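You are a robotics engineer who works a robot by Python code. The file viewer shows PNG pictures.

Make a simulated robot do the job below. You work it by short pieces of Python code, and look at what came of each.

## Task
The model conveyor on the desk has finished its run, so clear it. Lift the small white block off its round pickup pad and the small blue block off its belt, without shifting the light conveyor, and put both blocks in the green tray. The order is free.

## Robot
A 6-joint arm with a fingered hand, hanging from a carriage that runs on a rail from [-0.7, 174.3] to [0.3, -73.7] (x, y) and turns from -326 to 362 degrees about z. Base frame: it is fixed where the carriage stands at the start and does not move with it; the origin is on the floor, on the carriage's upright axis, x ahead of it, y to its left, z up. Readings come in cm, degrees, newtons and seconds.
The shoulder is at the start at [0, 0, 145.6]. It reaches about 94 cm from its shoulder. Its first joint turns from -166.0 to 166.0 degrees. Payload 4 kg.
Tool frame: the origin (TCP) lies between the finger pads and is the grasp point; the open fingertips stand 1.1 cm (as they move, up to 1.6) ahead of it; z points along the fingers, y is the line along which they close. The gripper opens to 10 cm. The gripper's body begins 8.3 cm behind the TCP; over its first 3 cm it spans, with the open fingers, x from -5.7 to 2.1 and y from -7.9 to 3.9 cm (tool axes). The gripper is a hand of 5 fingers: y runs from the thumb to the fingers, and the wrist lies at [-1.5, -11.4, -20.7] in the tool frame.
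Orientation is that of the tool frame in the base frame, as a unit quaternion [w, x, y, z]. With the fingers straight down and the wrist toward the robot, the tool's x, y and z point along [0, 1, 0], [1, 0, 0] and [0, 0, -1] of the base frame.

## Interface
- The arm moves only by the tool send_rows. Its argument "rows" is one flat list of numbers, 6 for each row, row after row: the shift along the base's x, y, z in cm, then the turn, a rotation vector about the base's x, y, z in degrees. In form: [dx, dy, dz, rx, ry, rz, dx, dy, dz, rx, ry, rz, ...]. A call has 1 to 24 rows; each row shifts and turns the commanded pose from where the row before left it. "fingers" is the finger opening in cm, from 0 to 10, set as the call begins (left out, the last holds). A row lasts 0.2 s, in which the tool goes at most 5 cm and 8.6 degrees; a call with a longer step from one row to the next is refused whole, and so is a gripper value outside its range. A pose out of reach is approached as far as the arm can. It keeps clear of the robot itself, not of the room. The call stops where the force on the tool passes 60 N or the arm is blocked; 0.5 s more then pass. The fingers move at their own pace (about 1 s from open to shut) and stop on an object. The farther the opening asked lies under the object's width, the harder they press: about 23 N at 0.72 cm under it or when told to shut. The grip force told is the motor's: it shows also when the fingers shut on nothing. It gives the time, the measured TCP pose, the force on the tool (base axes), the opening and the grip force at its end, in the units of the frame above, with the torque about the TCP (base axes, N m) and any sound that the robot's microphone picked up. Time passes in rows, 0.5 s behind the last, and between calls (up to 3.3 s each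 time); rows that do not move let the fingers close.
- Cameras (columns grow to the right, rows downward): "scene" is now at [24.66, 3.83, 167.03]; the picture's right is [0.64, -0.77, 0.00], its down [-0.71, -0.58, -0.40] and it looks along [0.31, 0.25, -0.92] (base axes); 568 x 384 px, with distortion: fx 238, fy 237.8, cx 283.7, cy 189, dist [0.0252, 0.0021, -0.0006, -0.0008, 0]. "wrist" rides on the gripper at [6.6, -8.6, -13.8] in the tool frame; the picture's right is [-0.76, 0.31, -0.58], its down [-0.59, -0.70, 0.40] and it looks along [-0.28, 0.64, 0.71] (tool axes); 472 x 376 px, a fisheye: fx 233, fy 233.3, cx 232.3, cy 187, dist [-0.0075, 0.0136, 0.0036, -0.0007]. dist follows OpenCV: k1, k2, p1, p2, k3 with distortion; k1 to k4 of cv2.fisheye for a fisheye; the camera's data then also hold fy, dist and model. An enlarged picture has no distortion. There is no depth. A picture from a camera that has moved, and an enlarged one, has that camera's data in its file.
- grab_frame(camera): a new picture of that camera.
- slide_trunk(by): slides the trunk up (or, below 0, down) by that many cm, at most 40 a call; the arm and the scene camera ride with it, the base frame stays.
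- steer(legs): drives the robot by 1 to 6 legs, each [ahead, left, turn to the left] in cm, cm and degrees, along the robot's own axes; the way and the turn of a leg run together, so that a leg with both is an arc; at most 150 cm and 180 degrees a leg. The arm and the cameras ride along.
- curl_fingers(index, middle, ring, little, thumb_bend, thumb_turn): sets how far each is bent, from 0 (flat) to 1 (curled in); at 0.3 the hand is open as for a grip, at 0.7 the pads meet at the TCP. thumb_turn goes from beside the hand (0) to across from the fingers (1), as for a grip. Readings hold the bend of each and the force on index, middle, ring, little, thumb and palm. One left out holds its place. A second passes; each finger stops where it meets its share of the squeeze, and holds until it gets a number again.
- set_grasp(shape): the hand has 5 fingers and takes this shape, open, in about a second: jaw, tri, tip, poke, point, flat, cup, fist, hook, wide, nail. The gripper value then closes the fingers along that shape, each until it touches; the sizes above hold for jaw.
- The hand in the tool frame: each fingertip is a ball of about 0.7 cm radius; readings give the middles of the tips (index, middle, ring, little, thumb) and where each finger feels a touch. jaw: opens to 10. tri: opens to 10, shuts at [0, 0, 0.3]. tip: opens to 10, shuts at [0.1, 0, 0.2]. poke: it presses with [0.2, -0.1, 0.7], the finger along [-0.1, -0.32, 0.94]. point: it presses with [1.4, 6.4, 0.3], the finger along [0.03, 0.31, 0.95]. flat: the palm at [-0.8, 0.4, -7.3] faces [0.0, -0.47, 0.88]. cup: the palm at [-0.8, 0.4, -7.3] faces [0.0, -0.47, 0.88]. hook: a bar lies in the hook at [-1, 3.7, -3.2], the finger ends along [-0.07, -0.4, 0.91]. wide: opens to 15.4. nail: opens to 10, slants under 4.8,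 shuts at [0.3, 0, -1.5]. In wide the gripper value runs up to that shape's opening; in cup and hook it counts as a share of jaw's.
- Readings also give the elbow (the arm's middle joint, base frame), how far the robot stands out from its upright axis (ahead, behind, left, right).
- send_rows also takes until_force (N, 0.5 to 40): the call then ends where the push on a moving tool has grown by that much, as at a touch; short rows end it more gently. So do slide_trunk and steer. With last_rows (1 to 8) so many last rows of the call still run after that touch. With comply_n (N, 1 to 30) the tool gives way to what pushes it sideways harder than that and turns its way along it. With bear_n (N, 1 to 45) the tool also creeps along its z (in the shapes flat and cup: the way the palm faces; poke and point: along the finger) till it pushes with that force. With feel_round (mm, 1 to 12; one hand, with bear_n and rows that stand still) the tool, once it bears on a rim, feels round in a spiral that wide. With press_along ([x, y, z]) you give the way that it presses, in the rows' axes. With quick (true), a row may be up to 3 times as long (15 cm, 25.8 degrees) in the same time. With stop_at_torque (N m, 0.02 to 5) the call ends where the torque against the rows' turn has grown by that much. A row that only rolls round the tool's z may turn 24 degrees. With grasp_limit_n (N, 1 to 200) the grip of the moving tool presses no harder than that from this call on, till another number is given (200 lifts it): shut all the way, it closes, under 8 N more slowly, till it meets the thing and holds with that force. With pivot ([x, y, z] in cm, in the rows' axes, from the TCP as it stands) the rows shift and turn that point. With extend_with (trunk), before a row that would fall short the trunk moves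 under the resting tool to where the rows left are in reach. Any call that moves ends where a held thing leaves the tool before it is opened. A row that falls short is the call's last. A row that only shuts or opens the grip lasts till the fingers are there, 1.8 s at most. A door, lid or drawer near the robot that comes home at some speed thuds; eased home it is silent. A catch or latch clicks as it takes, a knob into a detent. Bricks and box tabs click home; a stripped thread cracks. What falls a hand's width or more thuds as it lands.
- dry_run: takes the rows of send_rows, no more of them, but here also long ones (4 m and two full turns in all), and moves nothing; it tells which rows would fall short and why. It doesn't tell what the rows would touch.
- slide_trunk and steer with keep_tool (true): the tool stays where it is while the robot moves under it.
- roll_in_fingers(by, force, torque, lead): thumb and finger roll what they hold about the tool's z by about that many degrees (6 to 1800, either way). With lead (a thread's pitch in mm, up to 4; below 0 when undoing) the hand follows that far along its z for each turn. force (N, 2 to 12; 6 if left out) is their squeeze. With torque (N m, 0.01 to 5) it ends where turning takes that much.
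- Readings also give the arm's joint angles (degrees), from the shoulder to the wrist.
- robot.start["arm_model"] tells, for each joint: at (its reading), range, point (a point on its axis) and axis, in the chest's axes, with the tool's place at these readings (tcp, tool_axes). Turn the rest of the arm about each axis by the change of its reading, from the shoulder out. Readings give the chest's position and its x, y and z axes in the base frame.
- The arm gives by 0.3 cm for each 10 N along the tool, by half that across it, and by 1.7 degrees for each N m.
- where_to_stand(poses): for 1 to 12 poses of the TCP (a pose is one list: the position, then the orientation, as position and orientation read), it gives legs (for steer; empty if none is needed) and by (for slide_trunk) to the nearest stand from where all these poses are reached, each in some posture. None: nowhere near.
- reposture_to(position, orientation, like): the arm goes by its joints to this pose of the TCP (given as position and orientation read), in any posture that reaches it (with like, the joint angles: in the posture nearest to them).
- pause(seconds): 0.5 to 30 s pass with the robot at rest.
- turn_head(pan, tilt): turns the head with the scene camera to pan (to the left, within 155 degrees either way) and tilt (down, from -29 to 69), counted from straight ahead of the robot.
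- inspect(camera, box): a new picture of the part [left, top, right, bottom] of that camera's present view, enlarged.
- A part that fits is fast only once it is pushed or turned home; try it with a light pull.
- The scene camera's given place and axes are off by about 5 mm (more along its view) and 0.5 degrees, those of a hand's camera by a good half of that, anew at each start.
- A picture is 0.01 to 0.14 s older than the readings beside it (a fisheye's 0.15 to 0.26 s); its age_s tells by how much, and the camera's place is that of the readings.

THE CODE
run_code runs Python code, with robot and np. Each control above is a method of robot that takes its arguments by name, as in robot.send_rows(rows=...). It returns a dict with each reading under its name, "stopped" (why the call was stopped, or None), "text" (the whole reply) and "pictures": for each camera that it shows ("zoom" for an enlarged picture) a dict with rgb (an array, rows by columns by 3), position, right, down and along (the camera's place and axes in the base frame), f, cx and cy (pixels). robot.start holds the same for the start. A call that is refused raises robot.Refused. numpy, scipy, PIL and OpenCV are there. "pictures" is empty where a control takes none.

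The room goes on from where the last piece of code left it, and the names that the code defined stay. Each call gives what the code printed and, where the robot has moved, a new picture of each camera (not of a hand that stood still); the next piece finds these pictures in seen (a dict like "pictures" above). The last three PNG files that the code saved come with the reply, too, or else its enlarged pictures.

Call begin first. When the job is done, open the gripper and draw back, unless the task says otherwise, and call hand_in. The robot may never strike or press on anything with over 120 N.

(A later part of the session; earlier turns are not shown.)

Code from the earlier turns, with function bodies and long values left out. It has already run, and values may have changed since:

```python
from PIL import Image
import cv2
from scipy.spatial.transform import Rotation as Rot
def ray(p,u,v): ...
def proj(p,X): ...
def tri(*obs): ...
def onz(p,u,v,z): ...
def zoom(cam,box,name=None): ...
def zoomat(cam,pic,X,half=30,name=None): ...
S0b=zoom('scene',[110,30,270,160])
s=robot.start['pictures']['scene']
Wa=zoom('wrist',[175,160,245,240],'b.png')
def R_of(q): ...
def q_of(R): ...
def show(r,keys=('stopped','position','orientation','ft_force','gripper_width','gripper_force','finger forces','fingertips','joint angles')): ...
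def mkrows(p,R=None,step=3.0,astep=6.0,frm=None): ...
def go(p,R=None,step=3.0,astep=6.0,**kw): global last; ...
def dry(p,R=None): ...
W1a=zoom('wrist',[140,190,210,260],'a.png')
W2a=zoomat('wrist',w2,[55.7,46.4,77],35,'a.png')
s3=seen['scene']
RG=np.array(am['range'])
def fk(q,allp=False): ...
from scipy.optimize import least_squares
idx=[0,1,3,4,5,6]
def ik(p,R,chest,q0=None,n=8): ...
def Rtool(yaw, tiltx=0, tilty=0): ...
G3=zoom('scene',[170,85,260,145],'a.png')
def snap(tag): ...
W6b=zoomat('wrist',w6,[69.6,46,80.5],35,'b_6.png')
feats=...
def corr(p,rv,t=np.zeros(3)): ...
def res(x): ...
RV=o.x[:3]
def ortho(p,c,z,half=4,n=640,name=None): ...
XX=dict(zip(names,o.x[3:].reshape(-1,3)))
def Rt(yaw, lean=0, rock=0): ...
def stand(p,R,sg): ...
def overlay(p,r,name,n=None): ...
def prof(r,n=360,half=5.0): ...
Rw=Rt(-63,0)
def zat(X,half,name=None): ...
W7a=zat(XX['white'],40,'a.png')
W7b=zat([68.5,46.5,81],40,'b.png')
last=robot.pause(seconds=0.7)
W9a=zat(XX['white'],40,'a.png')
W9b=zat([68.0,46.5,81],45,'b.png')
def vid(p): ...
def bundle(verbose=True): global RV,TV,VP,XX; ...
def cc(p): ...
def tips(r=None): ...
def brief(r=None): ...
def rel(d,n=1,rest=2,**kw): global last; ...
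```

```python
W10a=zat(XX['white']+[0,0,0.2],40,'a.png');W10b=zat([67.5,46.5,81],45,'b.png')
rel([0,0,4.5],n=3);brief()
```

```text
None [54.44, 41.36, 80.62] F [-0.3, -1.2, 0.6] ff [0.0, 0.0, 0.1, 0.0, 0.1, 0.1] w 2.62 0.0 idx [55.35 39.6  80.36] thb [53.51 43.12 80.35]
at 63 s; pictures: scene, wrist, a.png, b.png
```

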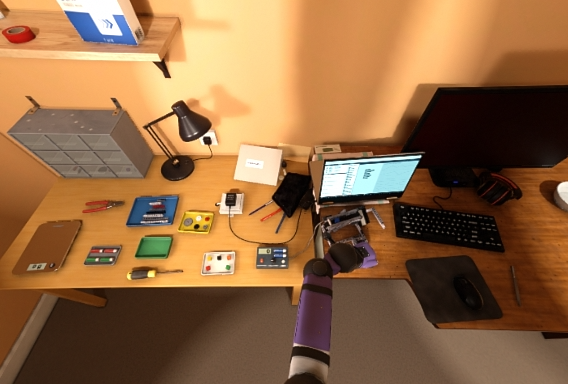

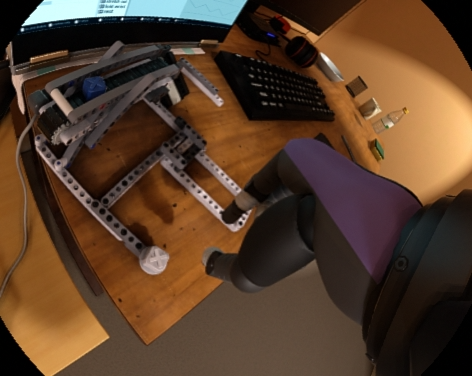

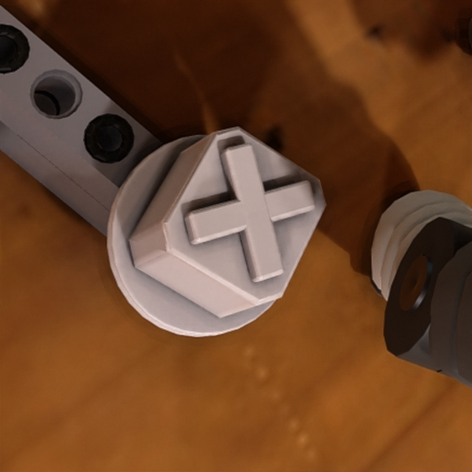

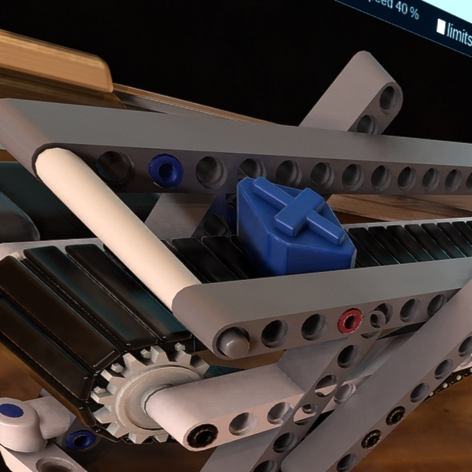

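```python
feats['white']+=[(W10a,252,211)];feats['pin1']+=[(W10a,108,137)]
feats['blue']+=[(W10b,300,208)];feats['red']+=[(W10b,350,320)];feats['pfar']+=[(W10b,166,171)];feats['axle']+=[(W10b,235,347)]
DESK=74.97
def bundle(verbose=True):
    global RV,TV,XX,VP
    names=list(feats);vs=sorted({vid(p) for n in names for p,_,_ in feats[n]})
    X0=np.array([tri(*feats[n])[0] for n in names]);nv=len(vs)
    obs=[(i,vs.index(vid(p)),np.array([p['right'],p['down'],p['along']]).T,np.array(p['position']),np.array([(u-p['cx'])/p['f'],(v-p['cy'])/p['f'],1]),p['f']) for i,n in enumerate(names) for p,u,v in feats[n]]
    I=np.array([o[0] for o in obs]);V=np.array([o[1] for o in obs]);M=np.array([o[2] for o in obs]);C=np.array([o[3] for o in obs]);D=np.array([o[4] for o in obs]);F=np.array([o[5] for o in obs])
    D/=np.linalg.norm(D,axis=1)[:,None];kn=[i for i,n in enumerate(names) if n.startswith('knot')]
    def res(x,raw=False):
        rv,t=x[:3],x[3:6];vp=x[6:6+6*nv].reshape(nv,6);X=x[6+6*nv:].reshape(-1,3)
        d=Rot.from_rotvec(rv+vp[V,:3],degrees=True).apply(D);d=np.einsum('nij,nj->ni',M,d)
        c=C+np.einsum('nij,nj->ni',M,t+vp[V,3:]);e=X[I]-c
        r=np.cross(d,e/np.linalg.norm(e,axis=1)[:,None])*F[:,None]/1.5
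        if raw: return np.linalg.norm(r,axis=1)*1.5
        return np.r_[r.ravel(),rv/0.3,t/0.3,vp[:,:3].ravel()/0.1,vp[:,3:].ravel()/0.05,(X[kn,2]-DESK)/0.08]
    o=least_squares(res,np.r_[np.zeros(6+6*nv),X0.ravel()],loss='soft_l1',f_scale=2)
    RV,TV=o.x[:3],o.x[3:6];VP=dict(zip(vs,o.x[6:6+6*nv].reshape(nv,6)));XX=dict(zip(names,o.x[6+6*nv:].reshape(-1,3)))
    sd=np.sqrt(np.diag(np.linalg.inv(o.jac.T@o.jac)));e=res(o.x,True)
    if verbose:
        print('mount',RV.round(2),TV.round(2),sd[:6].round(2))
        for k,v in VP.items(): print(np.array(k),v.round(2))
        for i,n in enumerate(names): print(n,XX[n].round(2),sd[6+6*nv+3*i:][:3].round(2),e[I==i].round(1))
bundle()
zt=XX['white'][2]-0.17
for p,a,b in [(W10a,(162,224),(129,240)),(W10a,(168,252),(135,267)),(W9a,(175,256),(146,269)),(W9a,(180,275),(153,287))]:
    q=cc(p);T=onz(q,*a,zt);zs=np.arange(75.5,78,0.02)
    e=[np.linalg.norm(proj(q,[T[0],T[1],z])-b) for z in zs];print(T,zs[np.argmin(e)].round(2),min(e).round(1))
a=ortho(cc(W10a),XX['white'],XX['white'][2]-0.15,half=2,n=480);b=ortho(cc(W7b),XX['blue']+[0,1,0],XX['blue'][2],half=3,n=480);c=ortho(cc(W6b),XX['blue']+[0,1,0],XX['blue'][2],half=3,n=480);d=ortho(cc(W9b),XX['blue']+[0,1,0],XX['blue'][2],half=3,n=480)
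Image.fromarray(np.vstack([np.hstack([a,b]),np.hstack([c,d])])).save('a.png')
```

```text
mount [-0.03  0.25  0.01] [ 0.24 -0.2  -0.24] [0.13 0.13 0.19 0.09 0.09 0.09]
[ 32.8  58.6 121.2] [ 0.04  0.09  0.01  0.02 -0.01  0.02]
[ 41.4  52.5 108.7] [-0.01 -0.14 -0.03 -0.05  0.01 -0.08]
[ 43.1  55.  108.4] [-0.08 -0.   -0.03 -0.    0.04  0.03]
[ 51.3  60.7 105.9] [-0.06  0.   -0.   -0.    0.03  0.01]
[56.6 52.  90. ] [-0.03 -0.03 -0.05 -0.03  0.04 -0.02]
[57.8 56.8 95.6] [ 0.1   0.03  0.09  0.04 -0.15 -0.03]
[ 59.5  44.5 104.6] [ 0.02 -0.04  0.04 -0.02 -0.02 -0.01]
[ 60.1  56.5 104.7] [-0.03  0.04 -0.04  0.01  0.03  0.03]
[ 63.2  47.6 102.5] [ 0.07  0.07  0.02  0.04 -0.04  0.03]
blue [69.24 45.64 81.73] [0.07 0.07 0.09] [0.7 2.3 2.2 1.6 0.5 1.7 1.9 1.8]
red [67.11 45.66 81.27] [0.06 0.07 0.09] [0.4 0.9 1.7 0.7 0.7 0.6 1.9 0.4]
pfar [69.91 47.41 81.47] [0.07 0.07 0.09] [0.8 1.4 1.7 0.7 0.4 0.8 1.2 1.3 0.6]
pnear [66.07 46.35 77.7 ] [0.07 0.07 0.09] [1.1 0.5 0.3 0.6 1.8 0.4 0.9 0.5]
axle [66.39 47.92 81.2 ] [0.07 0.07 0.09] [0.9 1.8 0.2 0.5 0.5 1.3]
white [55.64 46.07 77.94] [0.06 0.07 0.08] [1.3 1.  0.6 2.3 0.2 0.2 0.1]
knot [54.31 49.98 74.97] [0.06 0.07 0.07] [0.4 1.1 0.9 0.9 0.5]
knot2 [58.84 40.71 74.96] [0.07 0.08 0.07] [0.4 0.8 1.2 0.8 0.7]
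pin1 [57.21 46.44 76.54] [0.06 0.07 0.09] [0.7 0.6 0.2 0.4 1.4 0.5]
pin3 [58.73 46.96 76.52] [0.06 0.07 0.09] [0.7 0.2 0.8 0.1 0.5]
knot3 [56.06 43.84 74.96] [0.06 0.07 0.07] [3.9 1.6 1.5 1.6 1.4]
[56.07 46.93 77.77] 76.74 1.3
[55.79 47.03 77.77] 76.76 0.5
[56.07 46.95 77.77] 76.72 0.3
[55.78 47.05 77.77] 76.8 0.7
at 63 s; pictures: a.png
```

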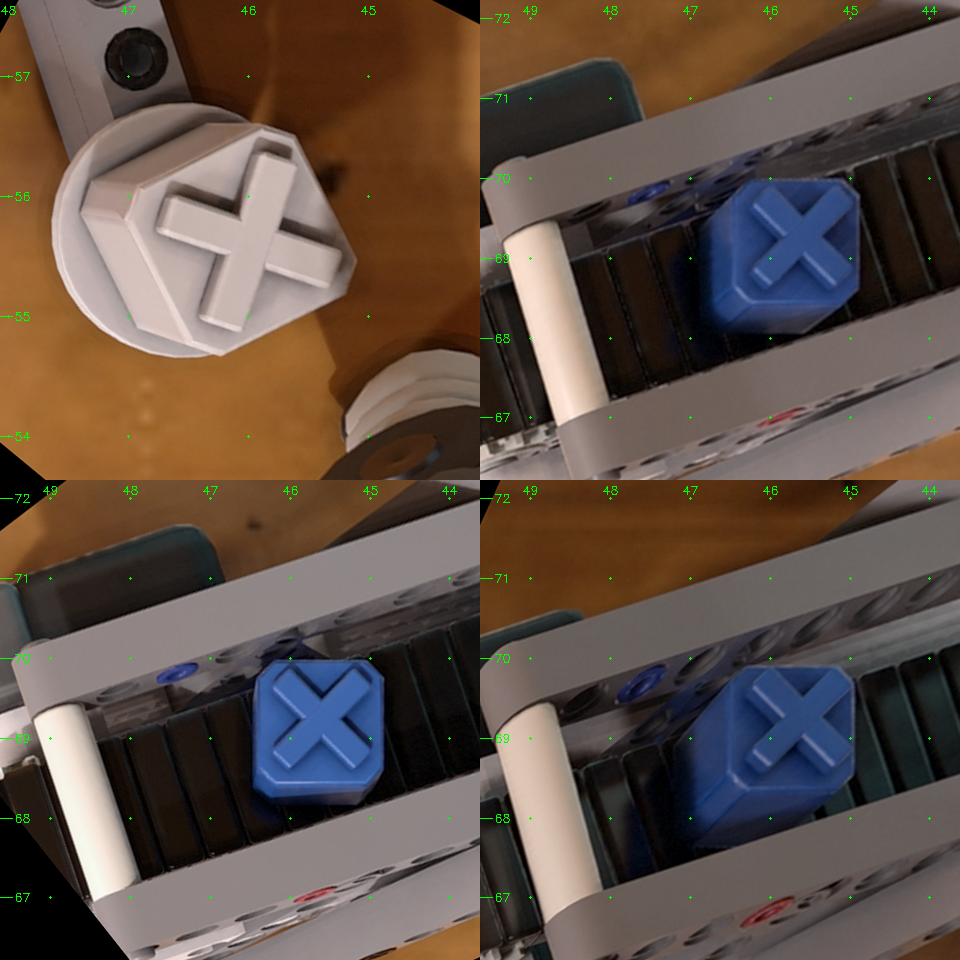

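```python
def settle(p,R,tol=0.06,n=4,gain=0.7,**kw):
    global last
    for i in range(n):
        e=np.array(p)-last['position'];rv=(R*R_of(last['orientation']).inv()).as_rotvec(degrees=True)
        print('  err',e.round(2),rv.round(2))
        if np.abs(e).max()<=tol and np.abs(rv).max()<0.7: break
        last=robot.send_rows(rows=[float(x) for x in np.r_[e*gain,rv*gain]]+[0.]*18,**kw)
    return last
WP=np.array([55.64,46.07,77.97])
r=go(WP+[0,0,2.3],Rw,step=1,fingers=3.2);rel([0,0,0],rest=4);brief()
settle(WP+[0,0,2.3],Rw);brief();print(last['fingertips'])
Z=zat(last['position'],45,'a.png')
```

```text
None [55.65, 46.17, 80.18] F [1.0, 0.2, -0.4] ff [0.1, 0.0, 0.1, 0.0, 0.1, 0.0] w 3.44 0.0 idx [56.63 44.18 79.92] thb [54.53 48.3  79.91]
  err [-0.01 -0.1   0.09] [ 0.14 -0.08 -0.07]
  err [ 0.02 -0.03 -0.03] [ 0.14 -0.08 -0.07]
None [55.62, 46.1, 80.3] F [0.5, 0.2, 0.3] ff [0.0, 0.0, 0.1, 0.0, 0.1, 0.1] w 3.44 0.0 idx [56.6  44.11 80.04] thb [54.5  48.23 80.03]
[[-0.03, 2.22, 0.26], [-0.96, -1.17, -3.18], [-2.36, -1.73, -4.06], [-3.3, -1.54, -5.0], [-0.03, -2.41, 0.27]]
at 67 s; pictures: scene, wrist, a.png
```

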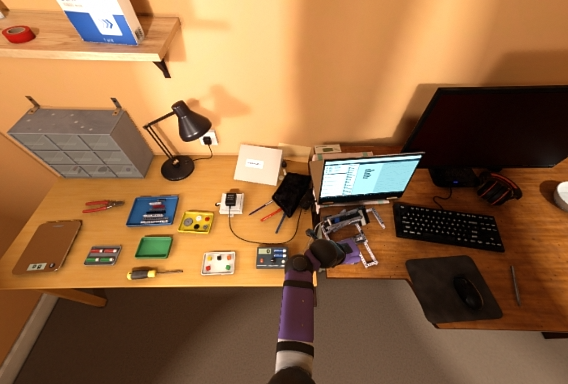

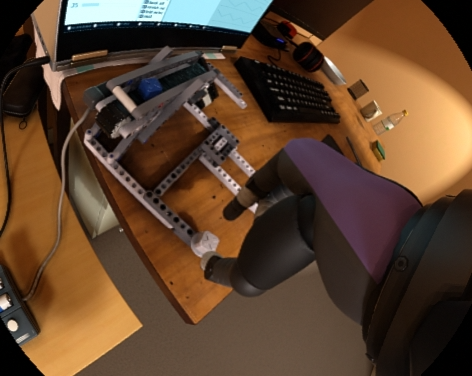

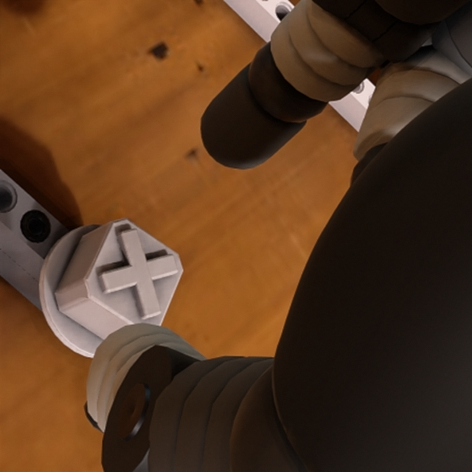

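```python
def overlay(p,r,name,pts=(),dz=0.3):
    p=cc(p);im=np.ascontiguousarray(p['rgb']).copy();im=(255*(im/255.)**0.7).astype('u1');R=R_of(r['orientation'])
    for k,off in ((0,[0,0,dz]),(4,[0,0.15,dz])):
        X=np.array(r['position'])+R.apply(np.array(r['fingertips'][k])+off);u,v=proj(p,X)
        rad=0.7*p['f']/((X-p['position'])@p['along'])
        cv2.circle(im,(int(u),int(v)),int(rad),(0,255,0),1)
    for X in pts:
        u,v=proj(p,X);cv2.drawMarker(im,(int(u),int(v)),(255,0,0),cv2.MARKER_CROSS,9,1)
    Image.fromarray(im).save(name)
overlay(Z,last,'a.png',[XX['white'],XX['pin1']])
rel([0,0,-1.4],n=4,until_force=3);brief()
rel([0,0,WP[2]+0.1-last['position'][2]],n=4,until_force=3);brief()
settle(WP,Rw);brief()
Z=zat(last['position'],45);overlay(Z,last,'b.png',[XX['white'],XX['pin1']])
```

```text
None [55.5, 46.05, 78.83] F [-0.9, 0.4, -0.3] ff [0.0, 0.0, 0.1, 0.0, 0.0, 0.0] w 3.44 0.0 idx [56.48 44.06 78.57] thb [54.38 48.18 78.56]
None [55.56, 46.15, 78.2] F [0.2, -0.1, -0.2] ff [0.0, 0.0, 0.0, 0.0, 0.0, 0.0] w 3.44 0.0 idx [56.54 44.16 77.94] thb [54.44 48.28 77.93]
  err [ 0.08 -0.08 -0.23] [ 0.14 -0.08 -0.07]
  err [-0.02  0.01  0.09] [ 0.14  0.39 -0.07]
  err [-0.06  0.12  0.07] [ 0.14 -0.08 -0.07]
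  err [ 0.03  0.01 -0.18] [ 0.14 -0.08 -0.07]
None [55.58, 46.12, 77.96] F [-1.3, 1.4, -0.5] ff [0.0, 0.0, 0.0, 0.0, 0.0, 0.1] w 3.44 0.0 idx [56.57 44.13 77.69] thb [54.45 48.25 77.7 ]
at 73 s; pictures: scene, wrist, a.png, b.png
```

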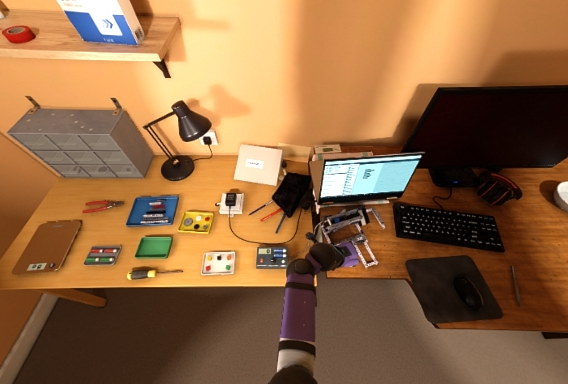

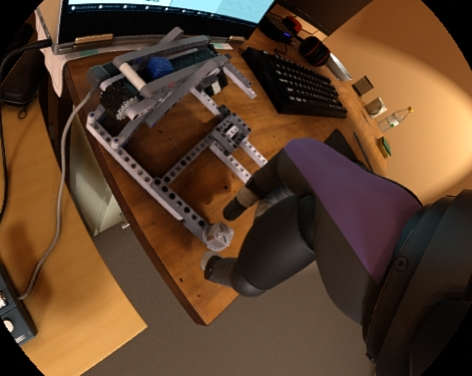

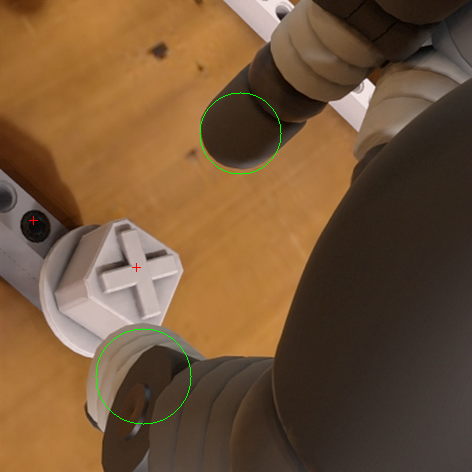

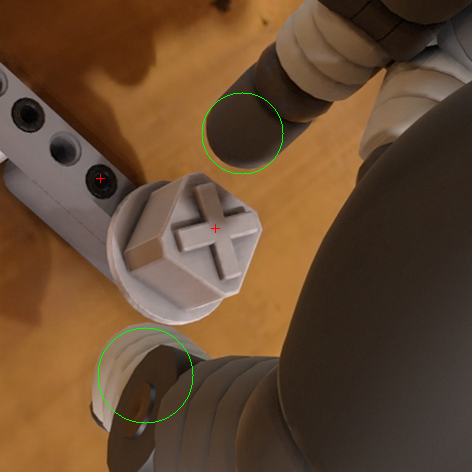

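```python
rel([0,0,0],rest=3,fingers=2.2,grasp_limit_n=5);brief()
rel([0,0,0],rest=8,fingers=0,grasp_limit_n=5);brief()
last=robot.pause(seconds=1);print(last['text'])
Z=zat(last['position'],45);overlay(Z,last,'b.png',[XX['white'],XX['pin1']])
```

```text
None [55.57, 46.12, 77.96] F [0.7, -0.4, 0.3] ff [0.0, 0.1, 0.0, 0.0, 0.0, 0.1] w 2.0 0.0 idx [56.38 44.47 77.58] thb [54.77 47.73 77.62]
None [55.57, 46.12, 77.96] F [0.0, 0.3, 0.3] ff [4.6, 0.0, 0.0, 0.0, 4.5, 0.0] w 1.3 4.5 idx [56.35 44.81 77.71] thb [55.04 47.22 77.83]
time_s: 77.7
position: [55.57, 46.12, 77.96]
orientation: [-0.003, 0.972, 0.235, 0.0]
ft_force: [1.2, 0.8, 0.4]
mean force: [0.19, -0.12, 0.07]
torque: [0.0, 0.02, -0.01]
gripper_width: 1.3
gripper_force: 5.1
shape: tip
bend: [0.63, 1.0, 1.0, 1.0, 0.66, 1.0]
finger forces: [4.4, 0.1, 0.0, 0.0, 4.5, 0.0]
fingertips: [[0.1, 1.52, 0.24], [-0.8, -1.54, -4.6], [-2.27, -1.93, -5.22], [-3.09, -1.69, -5.98], [0.03, -1.22, 0.14]]
touch: [[0.05, 1.0, 0.24], -, -, -, [-0.02, -0.61, 0.17]]
joint angles: [6.0, 28.9, 0.0, 48.9, 45.5, -45.7, 14.7]
elbow: [20.64, 64.24, 108.83]
trunk travel left (down, up): [-50.8, 9.2]
robot x, y, heading: [-0.09, 66.21, -0.2]
stands out: [59.7, 9.4, 9.4, 25.3]
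chest position: [-0.2, 66.42, 139.44]
chest axes: [[1.0, -0.0033, 0.0], [0.0033, 1.0, 0.0], [0.0, 0.0, 1.0]]
head pan, tilt: [-0.1, 55.0]
at 78 s; pictures: scene, wrist, b.png
```

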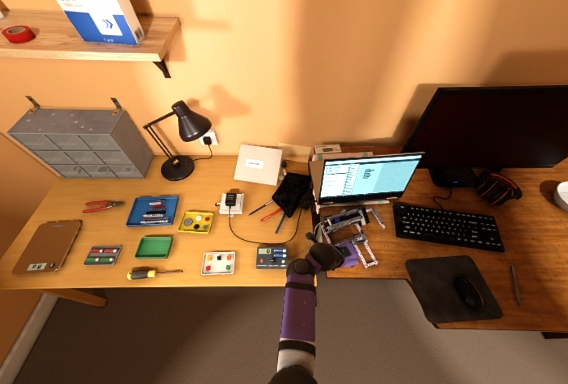

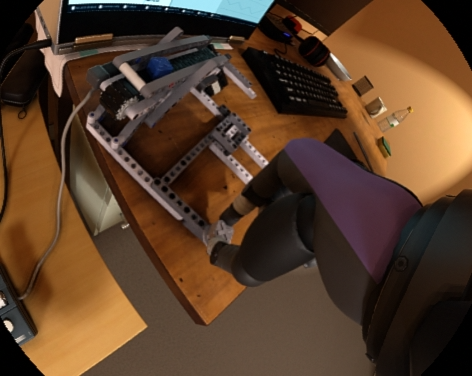

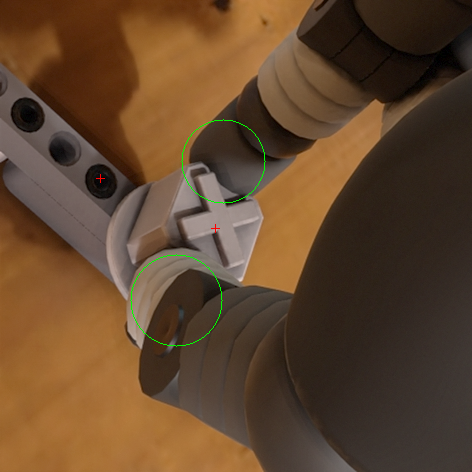

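```python
rel([0,0,0.5],n=3);brief();print([l for l in last['text'].split('\n') if l.startswith('touch')])
Z=zat(last['position'],45);overlay(Z,last,'a.png',[XX['white'],XX['pin1']])
```

```text
None [55.54, 46.05, 78.49] F [0.2, -0.1, 0.2] ff [4.6, 0.1, 0.1, 0.1, 4.5, 0.0] w 1.3 5.0 idx [56.32 44.74 78.24] thb [55.01 47.15 78.36]
['touch: [[0.08, 0.98, 0.29], -, -, -, [0.0, -0.59, 0.13]]']
at 79 s; pictures: scene, wrist, a.png
```

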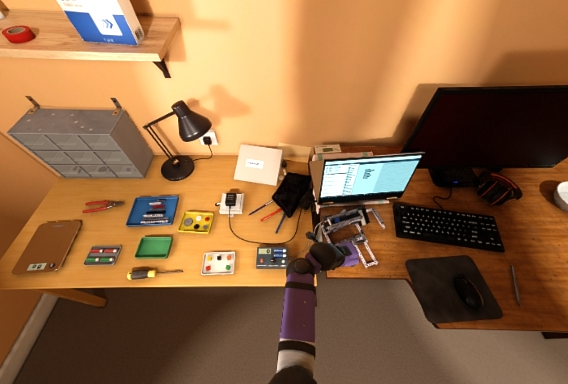

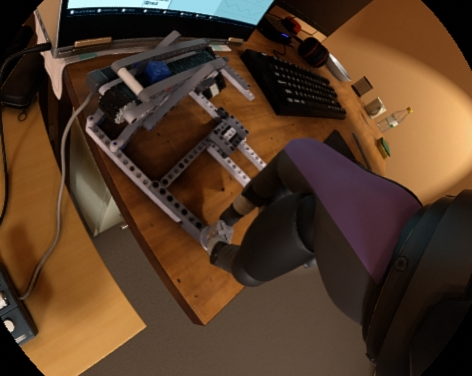

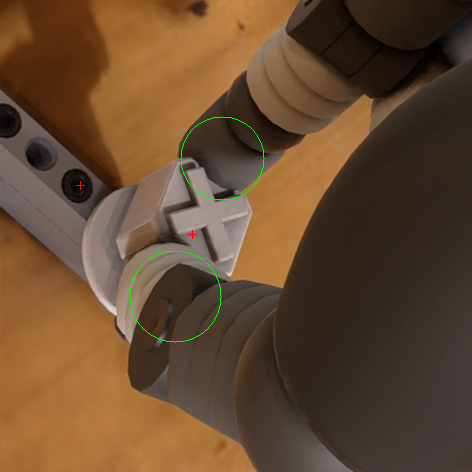

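```python
def touch(): print([l for l in last['text'].split('\n') if l.startswith('touch')])
last=robot.pause(seconds=2);touch()
rel([0,0,3],n=6);brief();touch()
rel([0,0,6],n=6);brief();touch()
Z=zat(last['position'],45,'a.png')
s5=robot.grab_frame(camera='scene')['pictures']['scene']
G5=zoom('scene',[120,215,195,275],'b.png')
print('lamp rim',tri((s5,197,133),(s3,273,32),(s,227,7)))
print('lamp base',tri((s5,177,167),(s3,257,68),(s,224,47)))
```

```text
['touch: [[0.11, 1.03, 0.32], -, -, -, [0.0, -0.59, 0.19]]']
None [55.76, 46.2, 81.37] F [0.0, 0.6, 1.4] ff [4.8, 0.0, 0.0, 0.0, 4.8, 0.0] w 1.34 5.2 idx [56.54 44.89 81.12] thb [55.39 47.21 81.18]
['touch: [[0.11, 1.03, 0.4], -, -, -, [0.0, -0.5, 0.19]]']
None [55.75, 46.12, 87.44] F [0.3, 0.1, 0.2] ff [4.5, 0.1, 0.0, 0.0, 4.5, 0.1] w 1.29 4.8 idx [56.53 44.81 87.19] thb [55.38 47.13 87.25]
['touch: [[0.09, 1.01, 0.33], -, -, -, [0.12, -0.56, 0.39]]']
lamp rim (array([100.73, 100.37,  98.44]), [1.36, 0.58, 0.82])
lamp base (array([110.54, 123.  ,  64.  ]), [0.1, 0.45, 0.35])
at 84 s; pictures: scene, wrist, a.png, b.png
```

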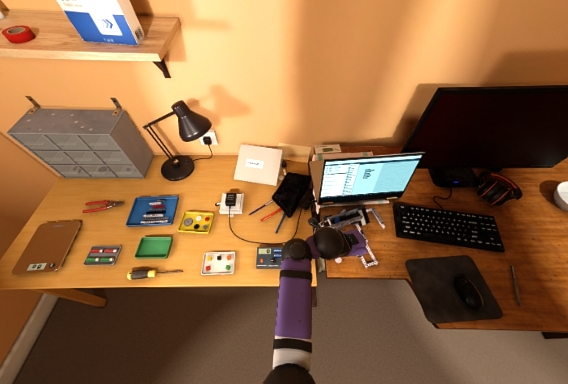

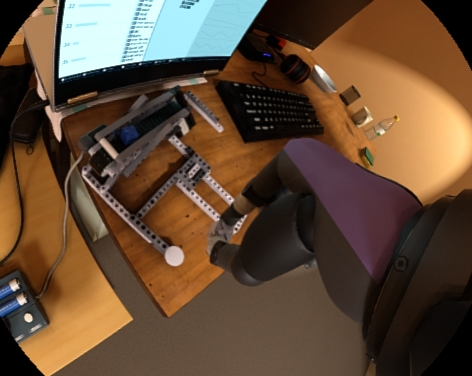

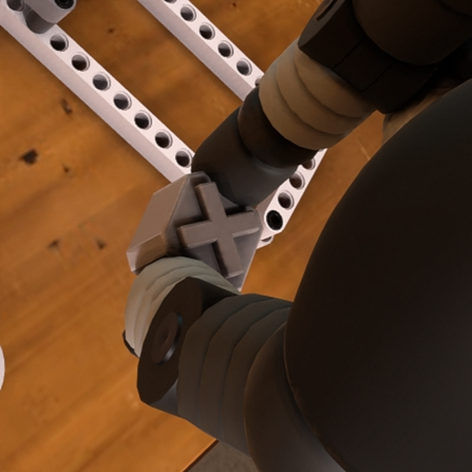

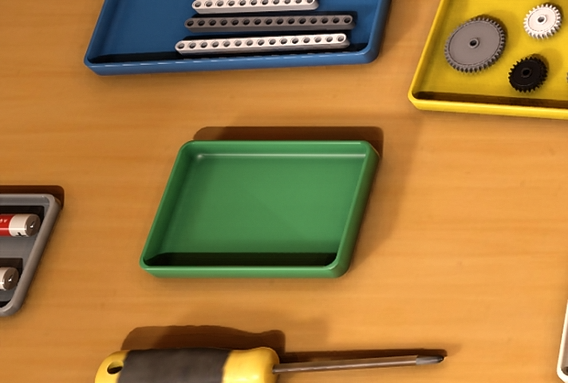

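```python
def held(name=None):
    return zoom('wrist',[190,200,260,270],name)
H1=held();last=robot.pause(seconds=2);touch();H2=held()
Image.fromarray(np.hstack([H1['rgb'],H2['rgb']])).save('a.png')
g=lambda p:cv2.cvtColor(p['rgb'],cv2.COLOR_RGB2GRAY).astype('f4')[150:310,170:310]
print(cv2.phaseCorrelate(g(H1),g(H2)))
for a,b,c in [((188,141),(196,112),(217,143)),((373,141),(301,192),(264,176)),((340,273),(226,254),(228,201)),((140,264),(121,172),(183,169))]:
    print(tri((G5,*a),(G3,*b),(S0b,*c)))
for cy in (130,140):
    for cz in (125,118,110):
        print(cy,cz,[[list(map(int,x)) for x in ik(p,R_,np.array([-.2,cy,cz]),q0=[0,40,0,50,50,-50,0])] for p,R_ in (([67,124,63],Rw),([67,124,73],Rw),([67,124,63],Rt(-40)),([67,124,73],Rt(-40)))])
```

```text
['touch: [[0.13, 1.04, 0.27], -, -, -, [0.06, -0.57, 0.24]]']
((-0.8677944580478254, -0.3038424613256723), 0.5656903290086323)
(array([ 69.49, 126.39,  66.46]), [0.06, 0.07, 0.13])
(array([ 70.25, 114.9 ,  64.51]), [0.03, 0.3, 0.33])
(array([ 61.12, 114.15,  65.56]), [0.46, 0.1, 0.55])
(array([ 61.36, 127.24,  65.55]), [0.06, 0.07, 0.12])
130 125 [[], [], [], [[-5, 40, 47, 43, -51, 3]]]
130 118 [[], [[-10, 56, 29, 66, -51, 8]], [[-5, 41, 40, 38, -46, 9]], [[-7, 42, 57, 57, -58, -12]]]
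130 110 [[[-10, 56, 25, 62, -49, 14]], [[-11, 60, 36, 82, -54, -10]], [[-6, 41, 55, 53, -57, -8]], [[-8, 49, 61, 75, -63, -32]]]
140 125 [[], [[1, 59, 8, 42, -38, 26]], [], [[6, 40, 47, 32, -51, 3]]]
140 118 [[], [[0, 53, 34, 60, -52, 4]], [[6, 42, 39, 28, -45, 8]], [[4, 41, 58, 45, -60, -11]]]
140 110 [[[0, 53, 30, 56, -50, 9]], [[-1, 58, 41, 76, -56, -14]], [[5, 41, 55, 41, -58, -6]], [[3, 47, 62, 63, -66, -30]]]
at 86 s; pictures: scene, wrist, a.png
```

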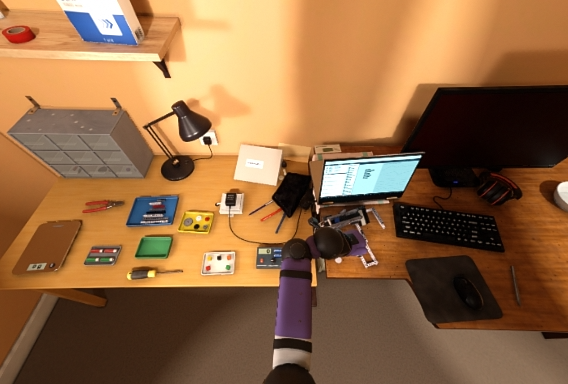

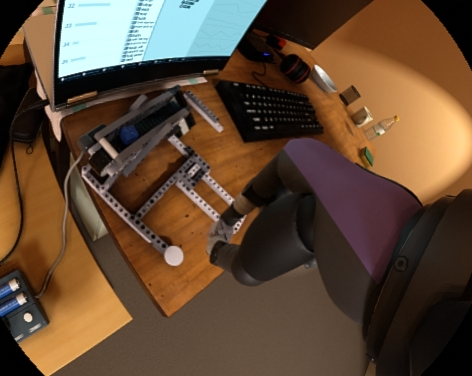

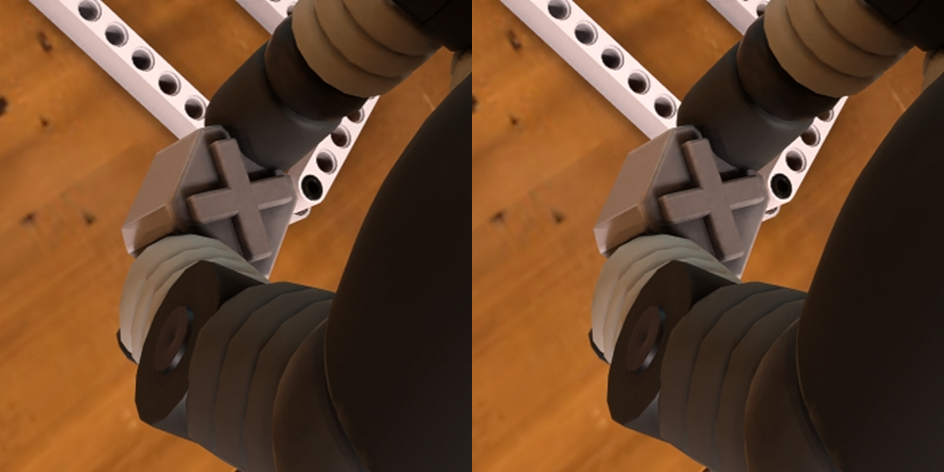

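```python
Rq=Rt(-45)
r=go([60,50,87.4],Rq,step=1.5,astep=4);brief()
last=robot.steer(legs=[[0,68,0]]);brief();print(last['chest position'])
last=robot.slide_trunk(by=-13);brief();touch();print(last['chest position'],last['joint angles'])
T1=zat([65.5,120.7,65],75,'a.png')
```

```text
None [60.05, 50.01, 87.26] F [0.8, -0.3, 0.2] ff [4.5, 0.0, 0.1, 0.0, 4.5, 0.0] w 1.34 4.8 idx [61.19 48.97 86.91] thb [59.37 50.74 87.05]
None [59.62, 117.92, 87.4] F [0.4, 0.0, 0.1] ff [4.1, 0.1, 0.0, 0.0, 4.0, 0.0] w 1.44 4.8 idx [ 60.72 116.76  87.06] thb [ 58.94 118.65  87.19]
[-0.67, 134.35, 139.51]
None [59.6, 117.94, 74.47] F [-0.2, -0.9, 0.1] ff [4.0, 0.0, 0.0, 0.0, 4.0, 0.0] w 1.47 5.0 idx [ 60.7  116.78  74.13] thb [ 58.92 118.67  74.26]
['touch: [[-0.04, 1.06, 0.3], -, -, -, [-0.04, -0.56, 0.18]]']
[-0.57, 134.4, 126.7] [3.9, 28.5, 0.0, 67.3, 46.8, -57.1, -6.8]
at 94 s; pictures: scene, wrist, a.png
```

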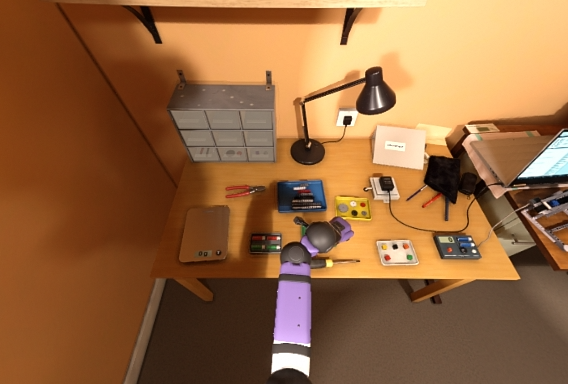

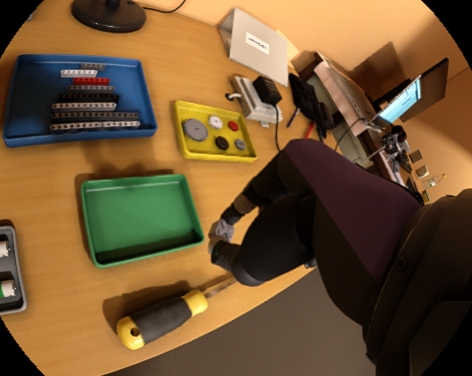

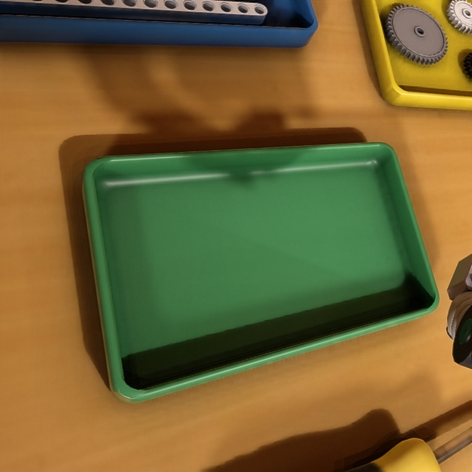

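```python
w11=seen['wrist']
print([onz(cc(T1),*p,65.5) for p in [(90,162),(390,145),(437,306),(123,399)]])
last=robot.slide_trunk(by=-7,keep_tool=True);brief();print(last['joint angles'])
print(dry([65.5,119.5,71],Rq))
r=go([65.5,119.5,71],Rq,step=1.5);last=robot.pause(seconds=0.5);brief();print(last['joint angles'])
T2=zat([65.5,121.5,65],85,'a.png')
```

```text
[array([ 68.79, 126.81,  65.5 ]), array([ 68.75, 114.39,  65.5 ]), array([ 60.25, 114.49,  65.5 ]), array([ 60.24, 126.89,  65.5 ])]
None [59.61, 117.95, 74.48] F [0.1, -0.6, 0.3] ff [4.7, 0.0, 0.0, 0.0, 4.7, 0.1] w 1.34 4.7 idx [ 60.77 116.86  74.15] thb [ 58.93 118.68  74.27]
[2.4, 32.9, 0.0, 74.4, 65.4, -63.3, -26.4]
every row is in reach
fingertips at the last pose, as now bent (base frame): [[66.7, 118.5, 70.6], [63.9, 120.1, 75.6], [62.5, 119.3, 76.2], [62.0, 118.5, 77.0], [64.7, 120.4, 70.7]]
None [65.56, 119.53, 70.86] F [0.4, -0.5, 0.2] ff [4.7, 0.0, 0.0, 0.1, 4.7, 0.0] w 1.34 4.6 idx [ 66.73 118.45  70.53] thb [ 64.87 120.26  70.65]
[2.1, 40.0, 0.0, 53.6, 46.1, -55.6, -4.4]
at 97 s; pictures: scene, wrist, a.png
```

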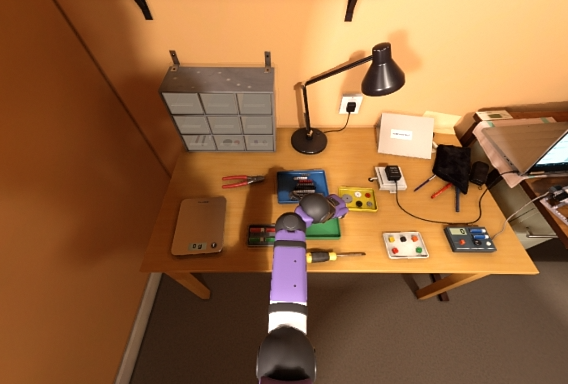

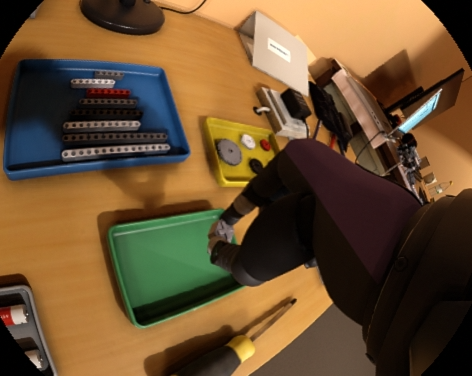

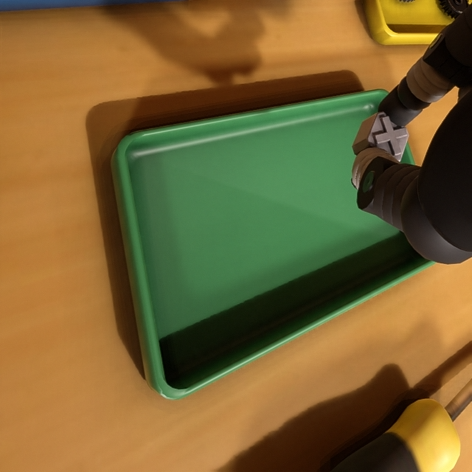

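```python
C=[tri((cc(T1),*a),(cc(T2),*b)) for a,b in [((90,162),(120,141)),((123,399),(168,396)),((390,145),(388,92))]]
print(C)
zr=np.mean([c[0][2] for c in C[:2]])
cs=np.array([onz(cc(T1),*p,zr) for p in [(90,162),(390,145),(437,306),(123,399)]]);print(cs,cs.mean(0))
TC=cs.mean(0)
print(dry([TC[0],TC[1]-2,zr-1],Rq))
r=go([TC[0],TC[1]-2.0,zr+2.2],Rq,step=1.0,until_force=4);rel([0,0,0]);brief()
T3=zat(last['position'],75,'a.png')
```

```text
[(array([ 68.58, 126.89,  65.92]), [0.04, 0.04]), (array([ 60.25, 126.84,  65.64]), [0.07, 0.07]), (array([ 68.56, 114.65,  65.9 ]), [0.01, 0.01])]
[[ 68.66 126.83  65.78]
 [ 68.62 114.56  65.78]
 [ 60.23 114.66  65.78]
 [ 60.22 126.92  65.78]] [ 64.4325 120.7425  65.78  ]
every row is in reach
fingertips at the last pose, as now bent (base frame): [[65.6, 117.8, 64.5], [62.7, 119.3, 69.5], [61.4, 118.5, 70.1], [60.9, 117.7, 70.9], [63.6, 119.6, 64.6]]
None [64.41, 118.78, 68.12] F [-0.5, 0.3, -0.1] ff [4.6, 0.0, 0.0, 0.1, 4.6, 0.1] w 1.34 4.7 idx [ 65.54 117.74  67.83] thb [ 63.72 119.51  67.91]
at 100 s; pictures: scene, wrist, a.png
```

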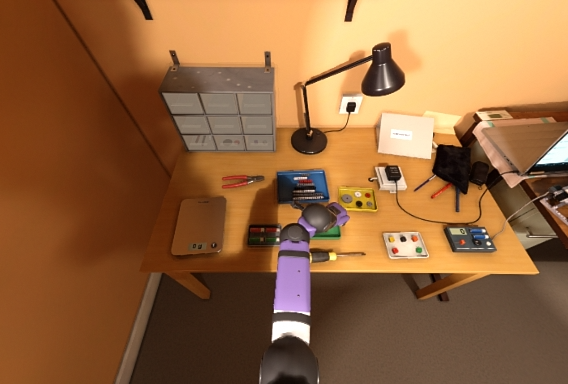

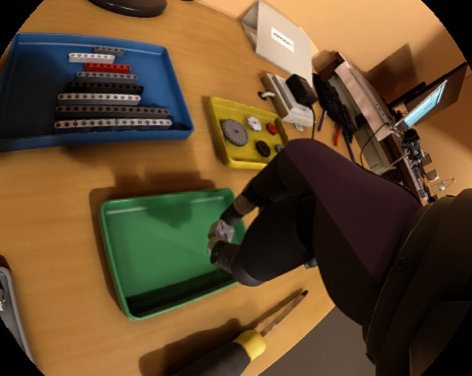

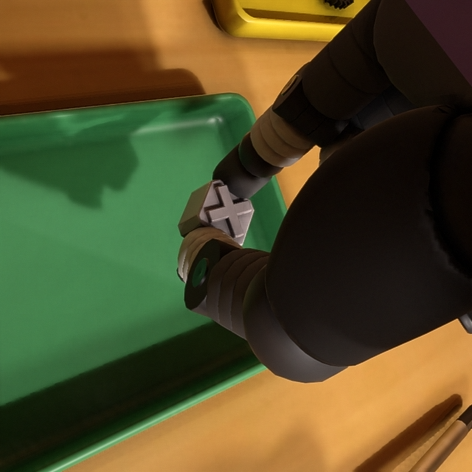

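```python
rel([0,0,-1.8],n=4,until_force=3);brief()
rel([0,0,-1.6],n=20,rest=2,until_force=2);brief();touch()
last=robot.pause(seconds=0.5);print([l for l in last['text'].split('\n') if 'force' in l])
T4=zat(last['position'],45,'a.png')
```

```text
None [64.35, 118.69, 66.24] F [-0.8, 0.7, 0.1] ff [4.6, 0.0, 0.0, 0.0, 4.6, 0.0] w 1.34 5.1 idx [ 65.48 117.65  65.95] thb [ 63.66 119.42  66.03]
stopped in row 17: the force on the tool changed by as much as was asked; the commanded pose now lies on the row's line, as far along as the tool got [64.38, 118.69, 65.16] F [-0.2, -0.5, 1.5] ff [4.9, 0.0, 0.0, 0.0, 5.5, 0.1] w 1.25 5.1 idx [ 65.51 117.65  64.87] thb [ 63.71 119.5   64.82]
['touch: [[0.1, 1.04, 0.24], -, -, -, [0.03, -0.57, 0.44]]']
['ft_force: [-0.8, 0.2, 1.8]', 'mean force: [-0.12, 0.13, 1.03]', 'gripper_force: 5.0', 'finger forces: [5.0, 0.0, 0.0, 0.0, 5.6, 0.1]']
at 106 s; pictures: scene, wrist, a.png
```

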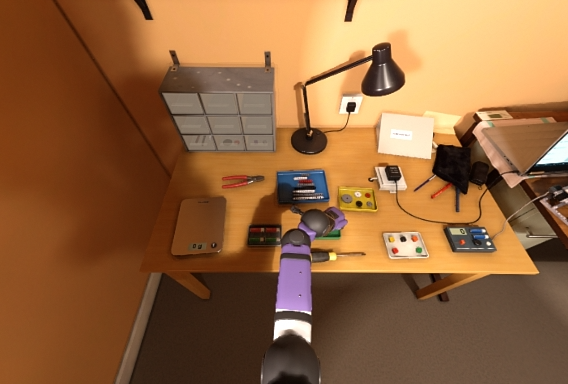

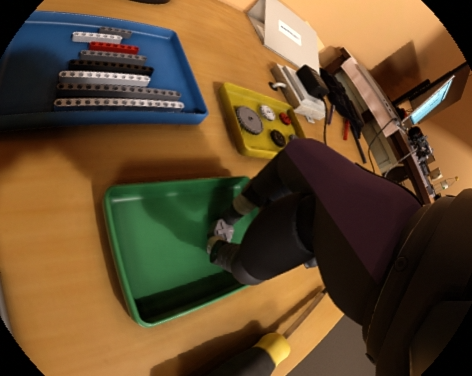

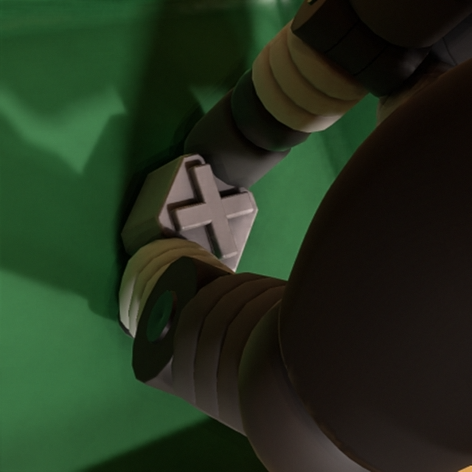

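```python
rel([0,0,0.15],n=1,rest=1)
rel([0,0,0],rest=6,fingers=2.8);brief()
rel([0,0,2.5],n=5);brief()
r=go([62,118.7,74.5],Rq,step=2);last=robot.pause(seconds=0.5);brief()
T5=zat([64.4,120.7,64.5],75,'a.png')
```

```text
None [64.56, 118.88, 65.18] F [-0.1, -0.4, 0.0] ff [0.0, 0.0, 0.0, 0.0, 0.1, 0.1] w 3.06 0.1 idx [ 66.03 117.41  64.8 ] thb [ 63.   120.52  64.85]
None [64.4, 118.81, 67.78] F [0.4, -0.4, -0.1] ff [0.1, 0.0, 0.1, 0.1, 0.0, 0.1] w 3.06 0.0 idx [ 65.87 117.34  67.4 ] thb [ 62.84 120.45  67.45]
None [61.82, 118.7, 74.26] F [-0.7, 0.2, -0.1] ff [0.0, 0.0, 0.0, 0.0, 0.0, 0.0] w 3.06 0.0 idx [ 63.28 117.22  73.88] thb [ 60.27 120.35  73.93]
at 112 s; pictures: scene, wrist, a.png
```

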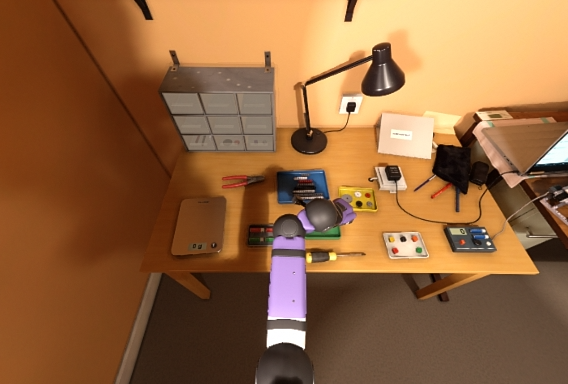

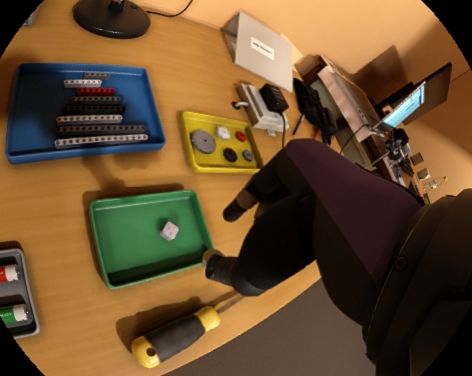

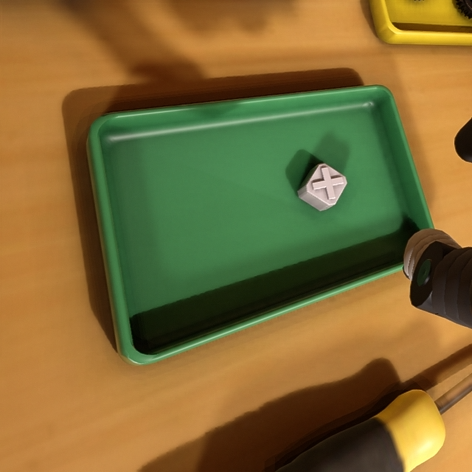

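```python
BC=np.array([69.24,45.64,0]);a_=np.radians(17.7);NN=np.array([np.cos(a_),np.sin(a_),0]);UU=np.array([-np.sin(a_),np.cos(a_),0])
def chan(X): d=np.array(X)-BC;return np.array([d@NN,d@UU,d[2]]).round(2)
def target(R,zs=81.3,n=0.2,u=-0.15): return BC+NN*n+UU*u+[0,0,zs]-R.apply([0.03,0,0.55])
def stand2(p,R):
    Rm=R.as_matrix()
    def f(x):
        q=np.zeros(7);q[idx]=x[:6];P,M=fk(q)
        return np.r_[P+np.array([-0.3,x[6],x[7]])-p,20*Rot.from_matrix(M@Rm.T).as_rotvec(),0.001*(x[2]-60),0.001*(x[3]+60)]
    lo=np.r_[RG[idx,0]+3,-60,92];hi=np.r_[RG[idx,1]-3,160,148]
    o=least_squares(f,np.array([0,75,18,-72,-47,-35,25,109.]),bounds=(lo,hi),max_nfev=300,x_scale=[1,1,1,1,1,1,1,1])
    return round(float(np.linalg.norm(o.fun[:6])),2),o.x.round(1).tolist()
for yaw in (104,106,107.7):
    for lean in (26,28,30,32):
        R=Rt(yaw,lean);print(yaw,lean,target(R).round(2),stand2(target(R),R))
R=Rt(106,30);print(robot.where_to_stand(poses=[[float(x) for x in list(target(R))+q_of(R)]])['text'])
```

```text
104 26 [69.27 45.51 81.81] (0.14, [0.1, 81.8, 5.0, -70.4, -44.8, -43.8, 25.4, 107.9])
104 28 [69.25 45.5  81.8 ] (0.0, [-1.4, 75.8, 15.5, -71.9, -45.3, -39.7, 23.4, 109.4])
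104 30 [69.23 45.5  81.79] (0.0, [-2.7, 71.3, 23.4, -72.0, -45.4, -37.7, 21.7, 110.4])
104 32 [69.22 45.49 81.78] (0.0, [-3.9, 67.9, 29.1, -71.3, -45.3, -37.0, 20.4, 111.0])
106 26 [69.27 45.5  81.81] (0.51, [0.1, 81.8, 5.0, -71.1, -44.7, -44.8, 25.3, 107.9])
106 28 [69.25 45.49 81.8 ] (0.06, [0.1, 81.9, 5.0, -71.1, -43.9, -45.8, 25.0, 107.5])
106 30 [69.24 45.49 81.79] (0.0, [-1.7, 75.0, 17.1, -72.7, -44.4, -41.0, 22.6, 109.1])
106 32 [69.22 45.48 81.78] (0.0, [-3.0, 70.8, 24.4, -72.5, -44.4, -39.3, 21.0, 110.0])
107.7 26 [69.27 45.49 81.81] (0.82, [0.1, 81.7, 5.0, -71.6, -44.7, -45.7, 25.2, 107.9])
107.7 28 [69.26 45.49 81.8 ] (0.38, [0.1, 81.9, 5.0, -71.7, -43.8, -46.6, 24.9, 107.5])
107.7 30 [69.24 45.48 81.79] (0.0, [-0.5, 80.2, 8.1, -72.1, -43.2, -46.1, 23.9, 107.7])
107.7 32 [69.22 45.48 81.78] (0.0, [-2.1, 73.9, 19.3, -73.3, -43.6, -41.9, 21.8, 109.0])
legs: [[0.74, -104.26, 0.0]]
by: -20.0
at 112 s; pictures: scene, wrist
```

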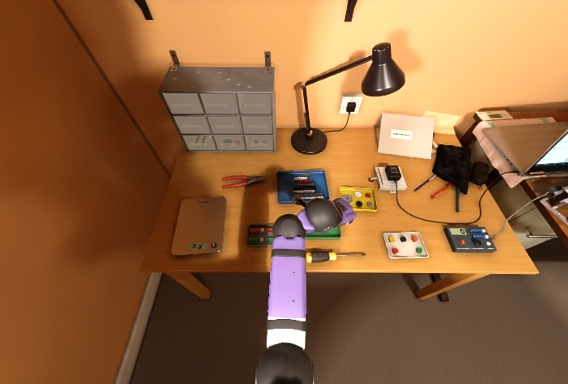

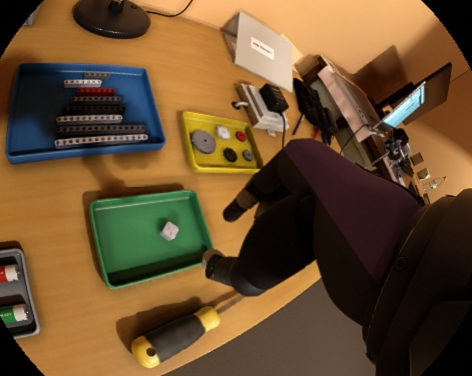

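```python
last=robot.slide_trunk(by=24);brief();print(last['chest position'])
last=robot.steer(legs=[[0.5,-110.4,0]]);brief();print(last['chest position'],last['robot x, y, heading'])
RB=Rt(106,30);PB=target(RB)
ch=np.array(last['chest position']);dz=ch[2]-107.5
print(ik(PB+[0,0,dz],RB,ch,q0=[0,75,0,17,-72,-44,-41]))
mid=np.array([68,27,last['position'][2]+8]);print(dry(mid,Rt(20,20)))
```

```text
None [61.94, 118.7, 98.4] F [0.5, 0.1, 0.0] ff [0.1, 0.1, 0.1, 0.1, 0.0, 0.0] w 3.06 0.0 idx [ 63.4  117.22  98.02] thb [ 60.39 120.35  98.07]
[-0.47, 134.39, 143.35]
None [62.29, 11.0, 98.36] F [-0.9, 0.3, 0.4] ff [0.0, 0.0, 0.1, 0.0, 0.0, 0.0] w 3.06 0.0 idx [63.75  9.52 97.99] thb [60.75 12.65 98.02]
[-0.15, 26.93, 143.29] [-0.03, 26.86, -0.3]
[array([  2.,  76.,  19., -79., -45., -38.])]
every row is in reach
fingertips at the last pose, as now bent (base frame): [[69.9, 27.6, 106.0], [66.7, 26.9, 109.8], [66.6, 25.6, 111.1], [66.9, 25.1, 112.1], [65.9, 26.1, 106.1]]
at 122 s; pictures: scene, wrist
```

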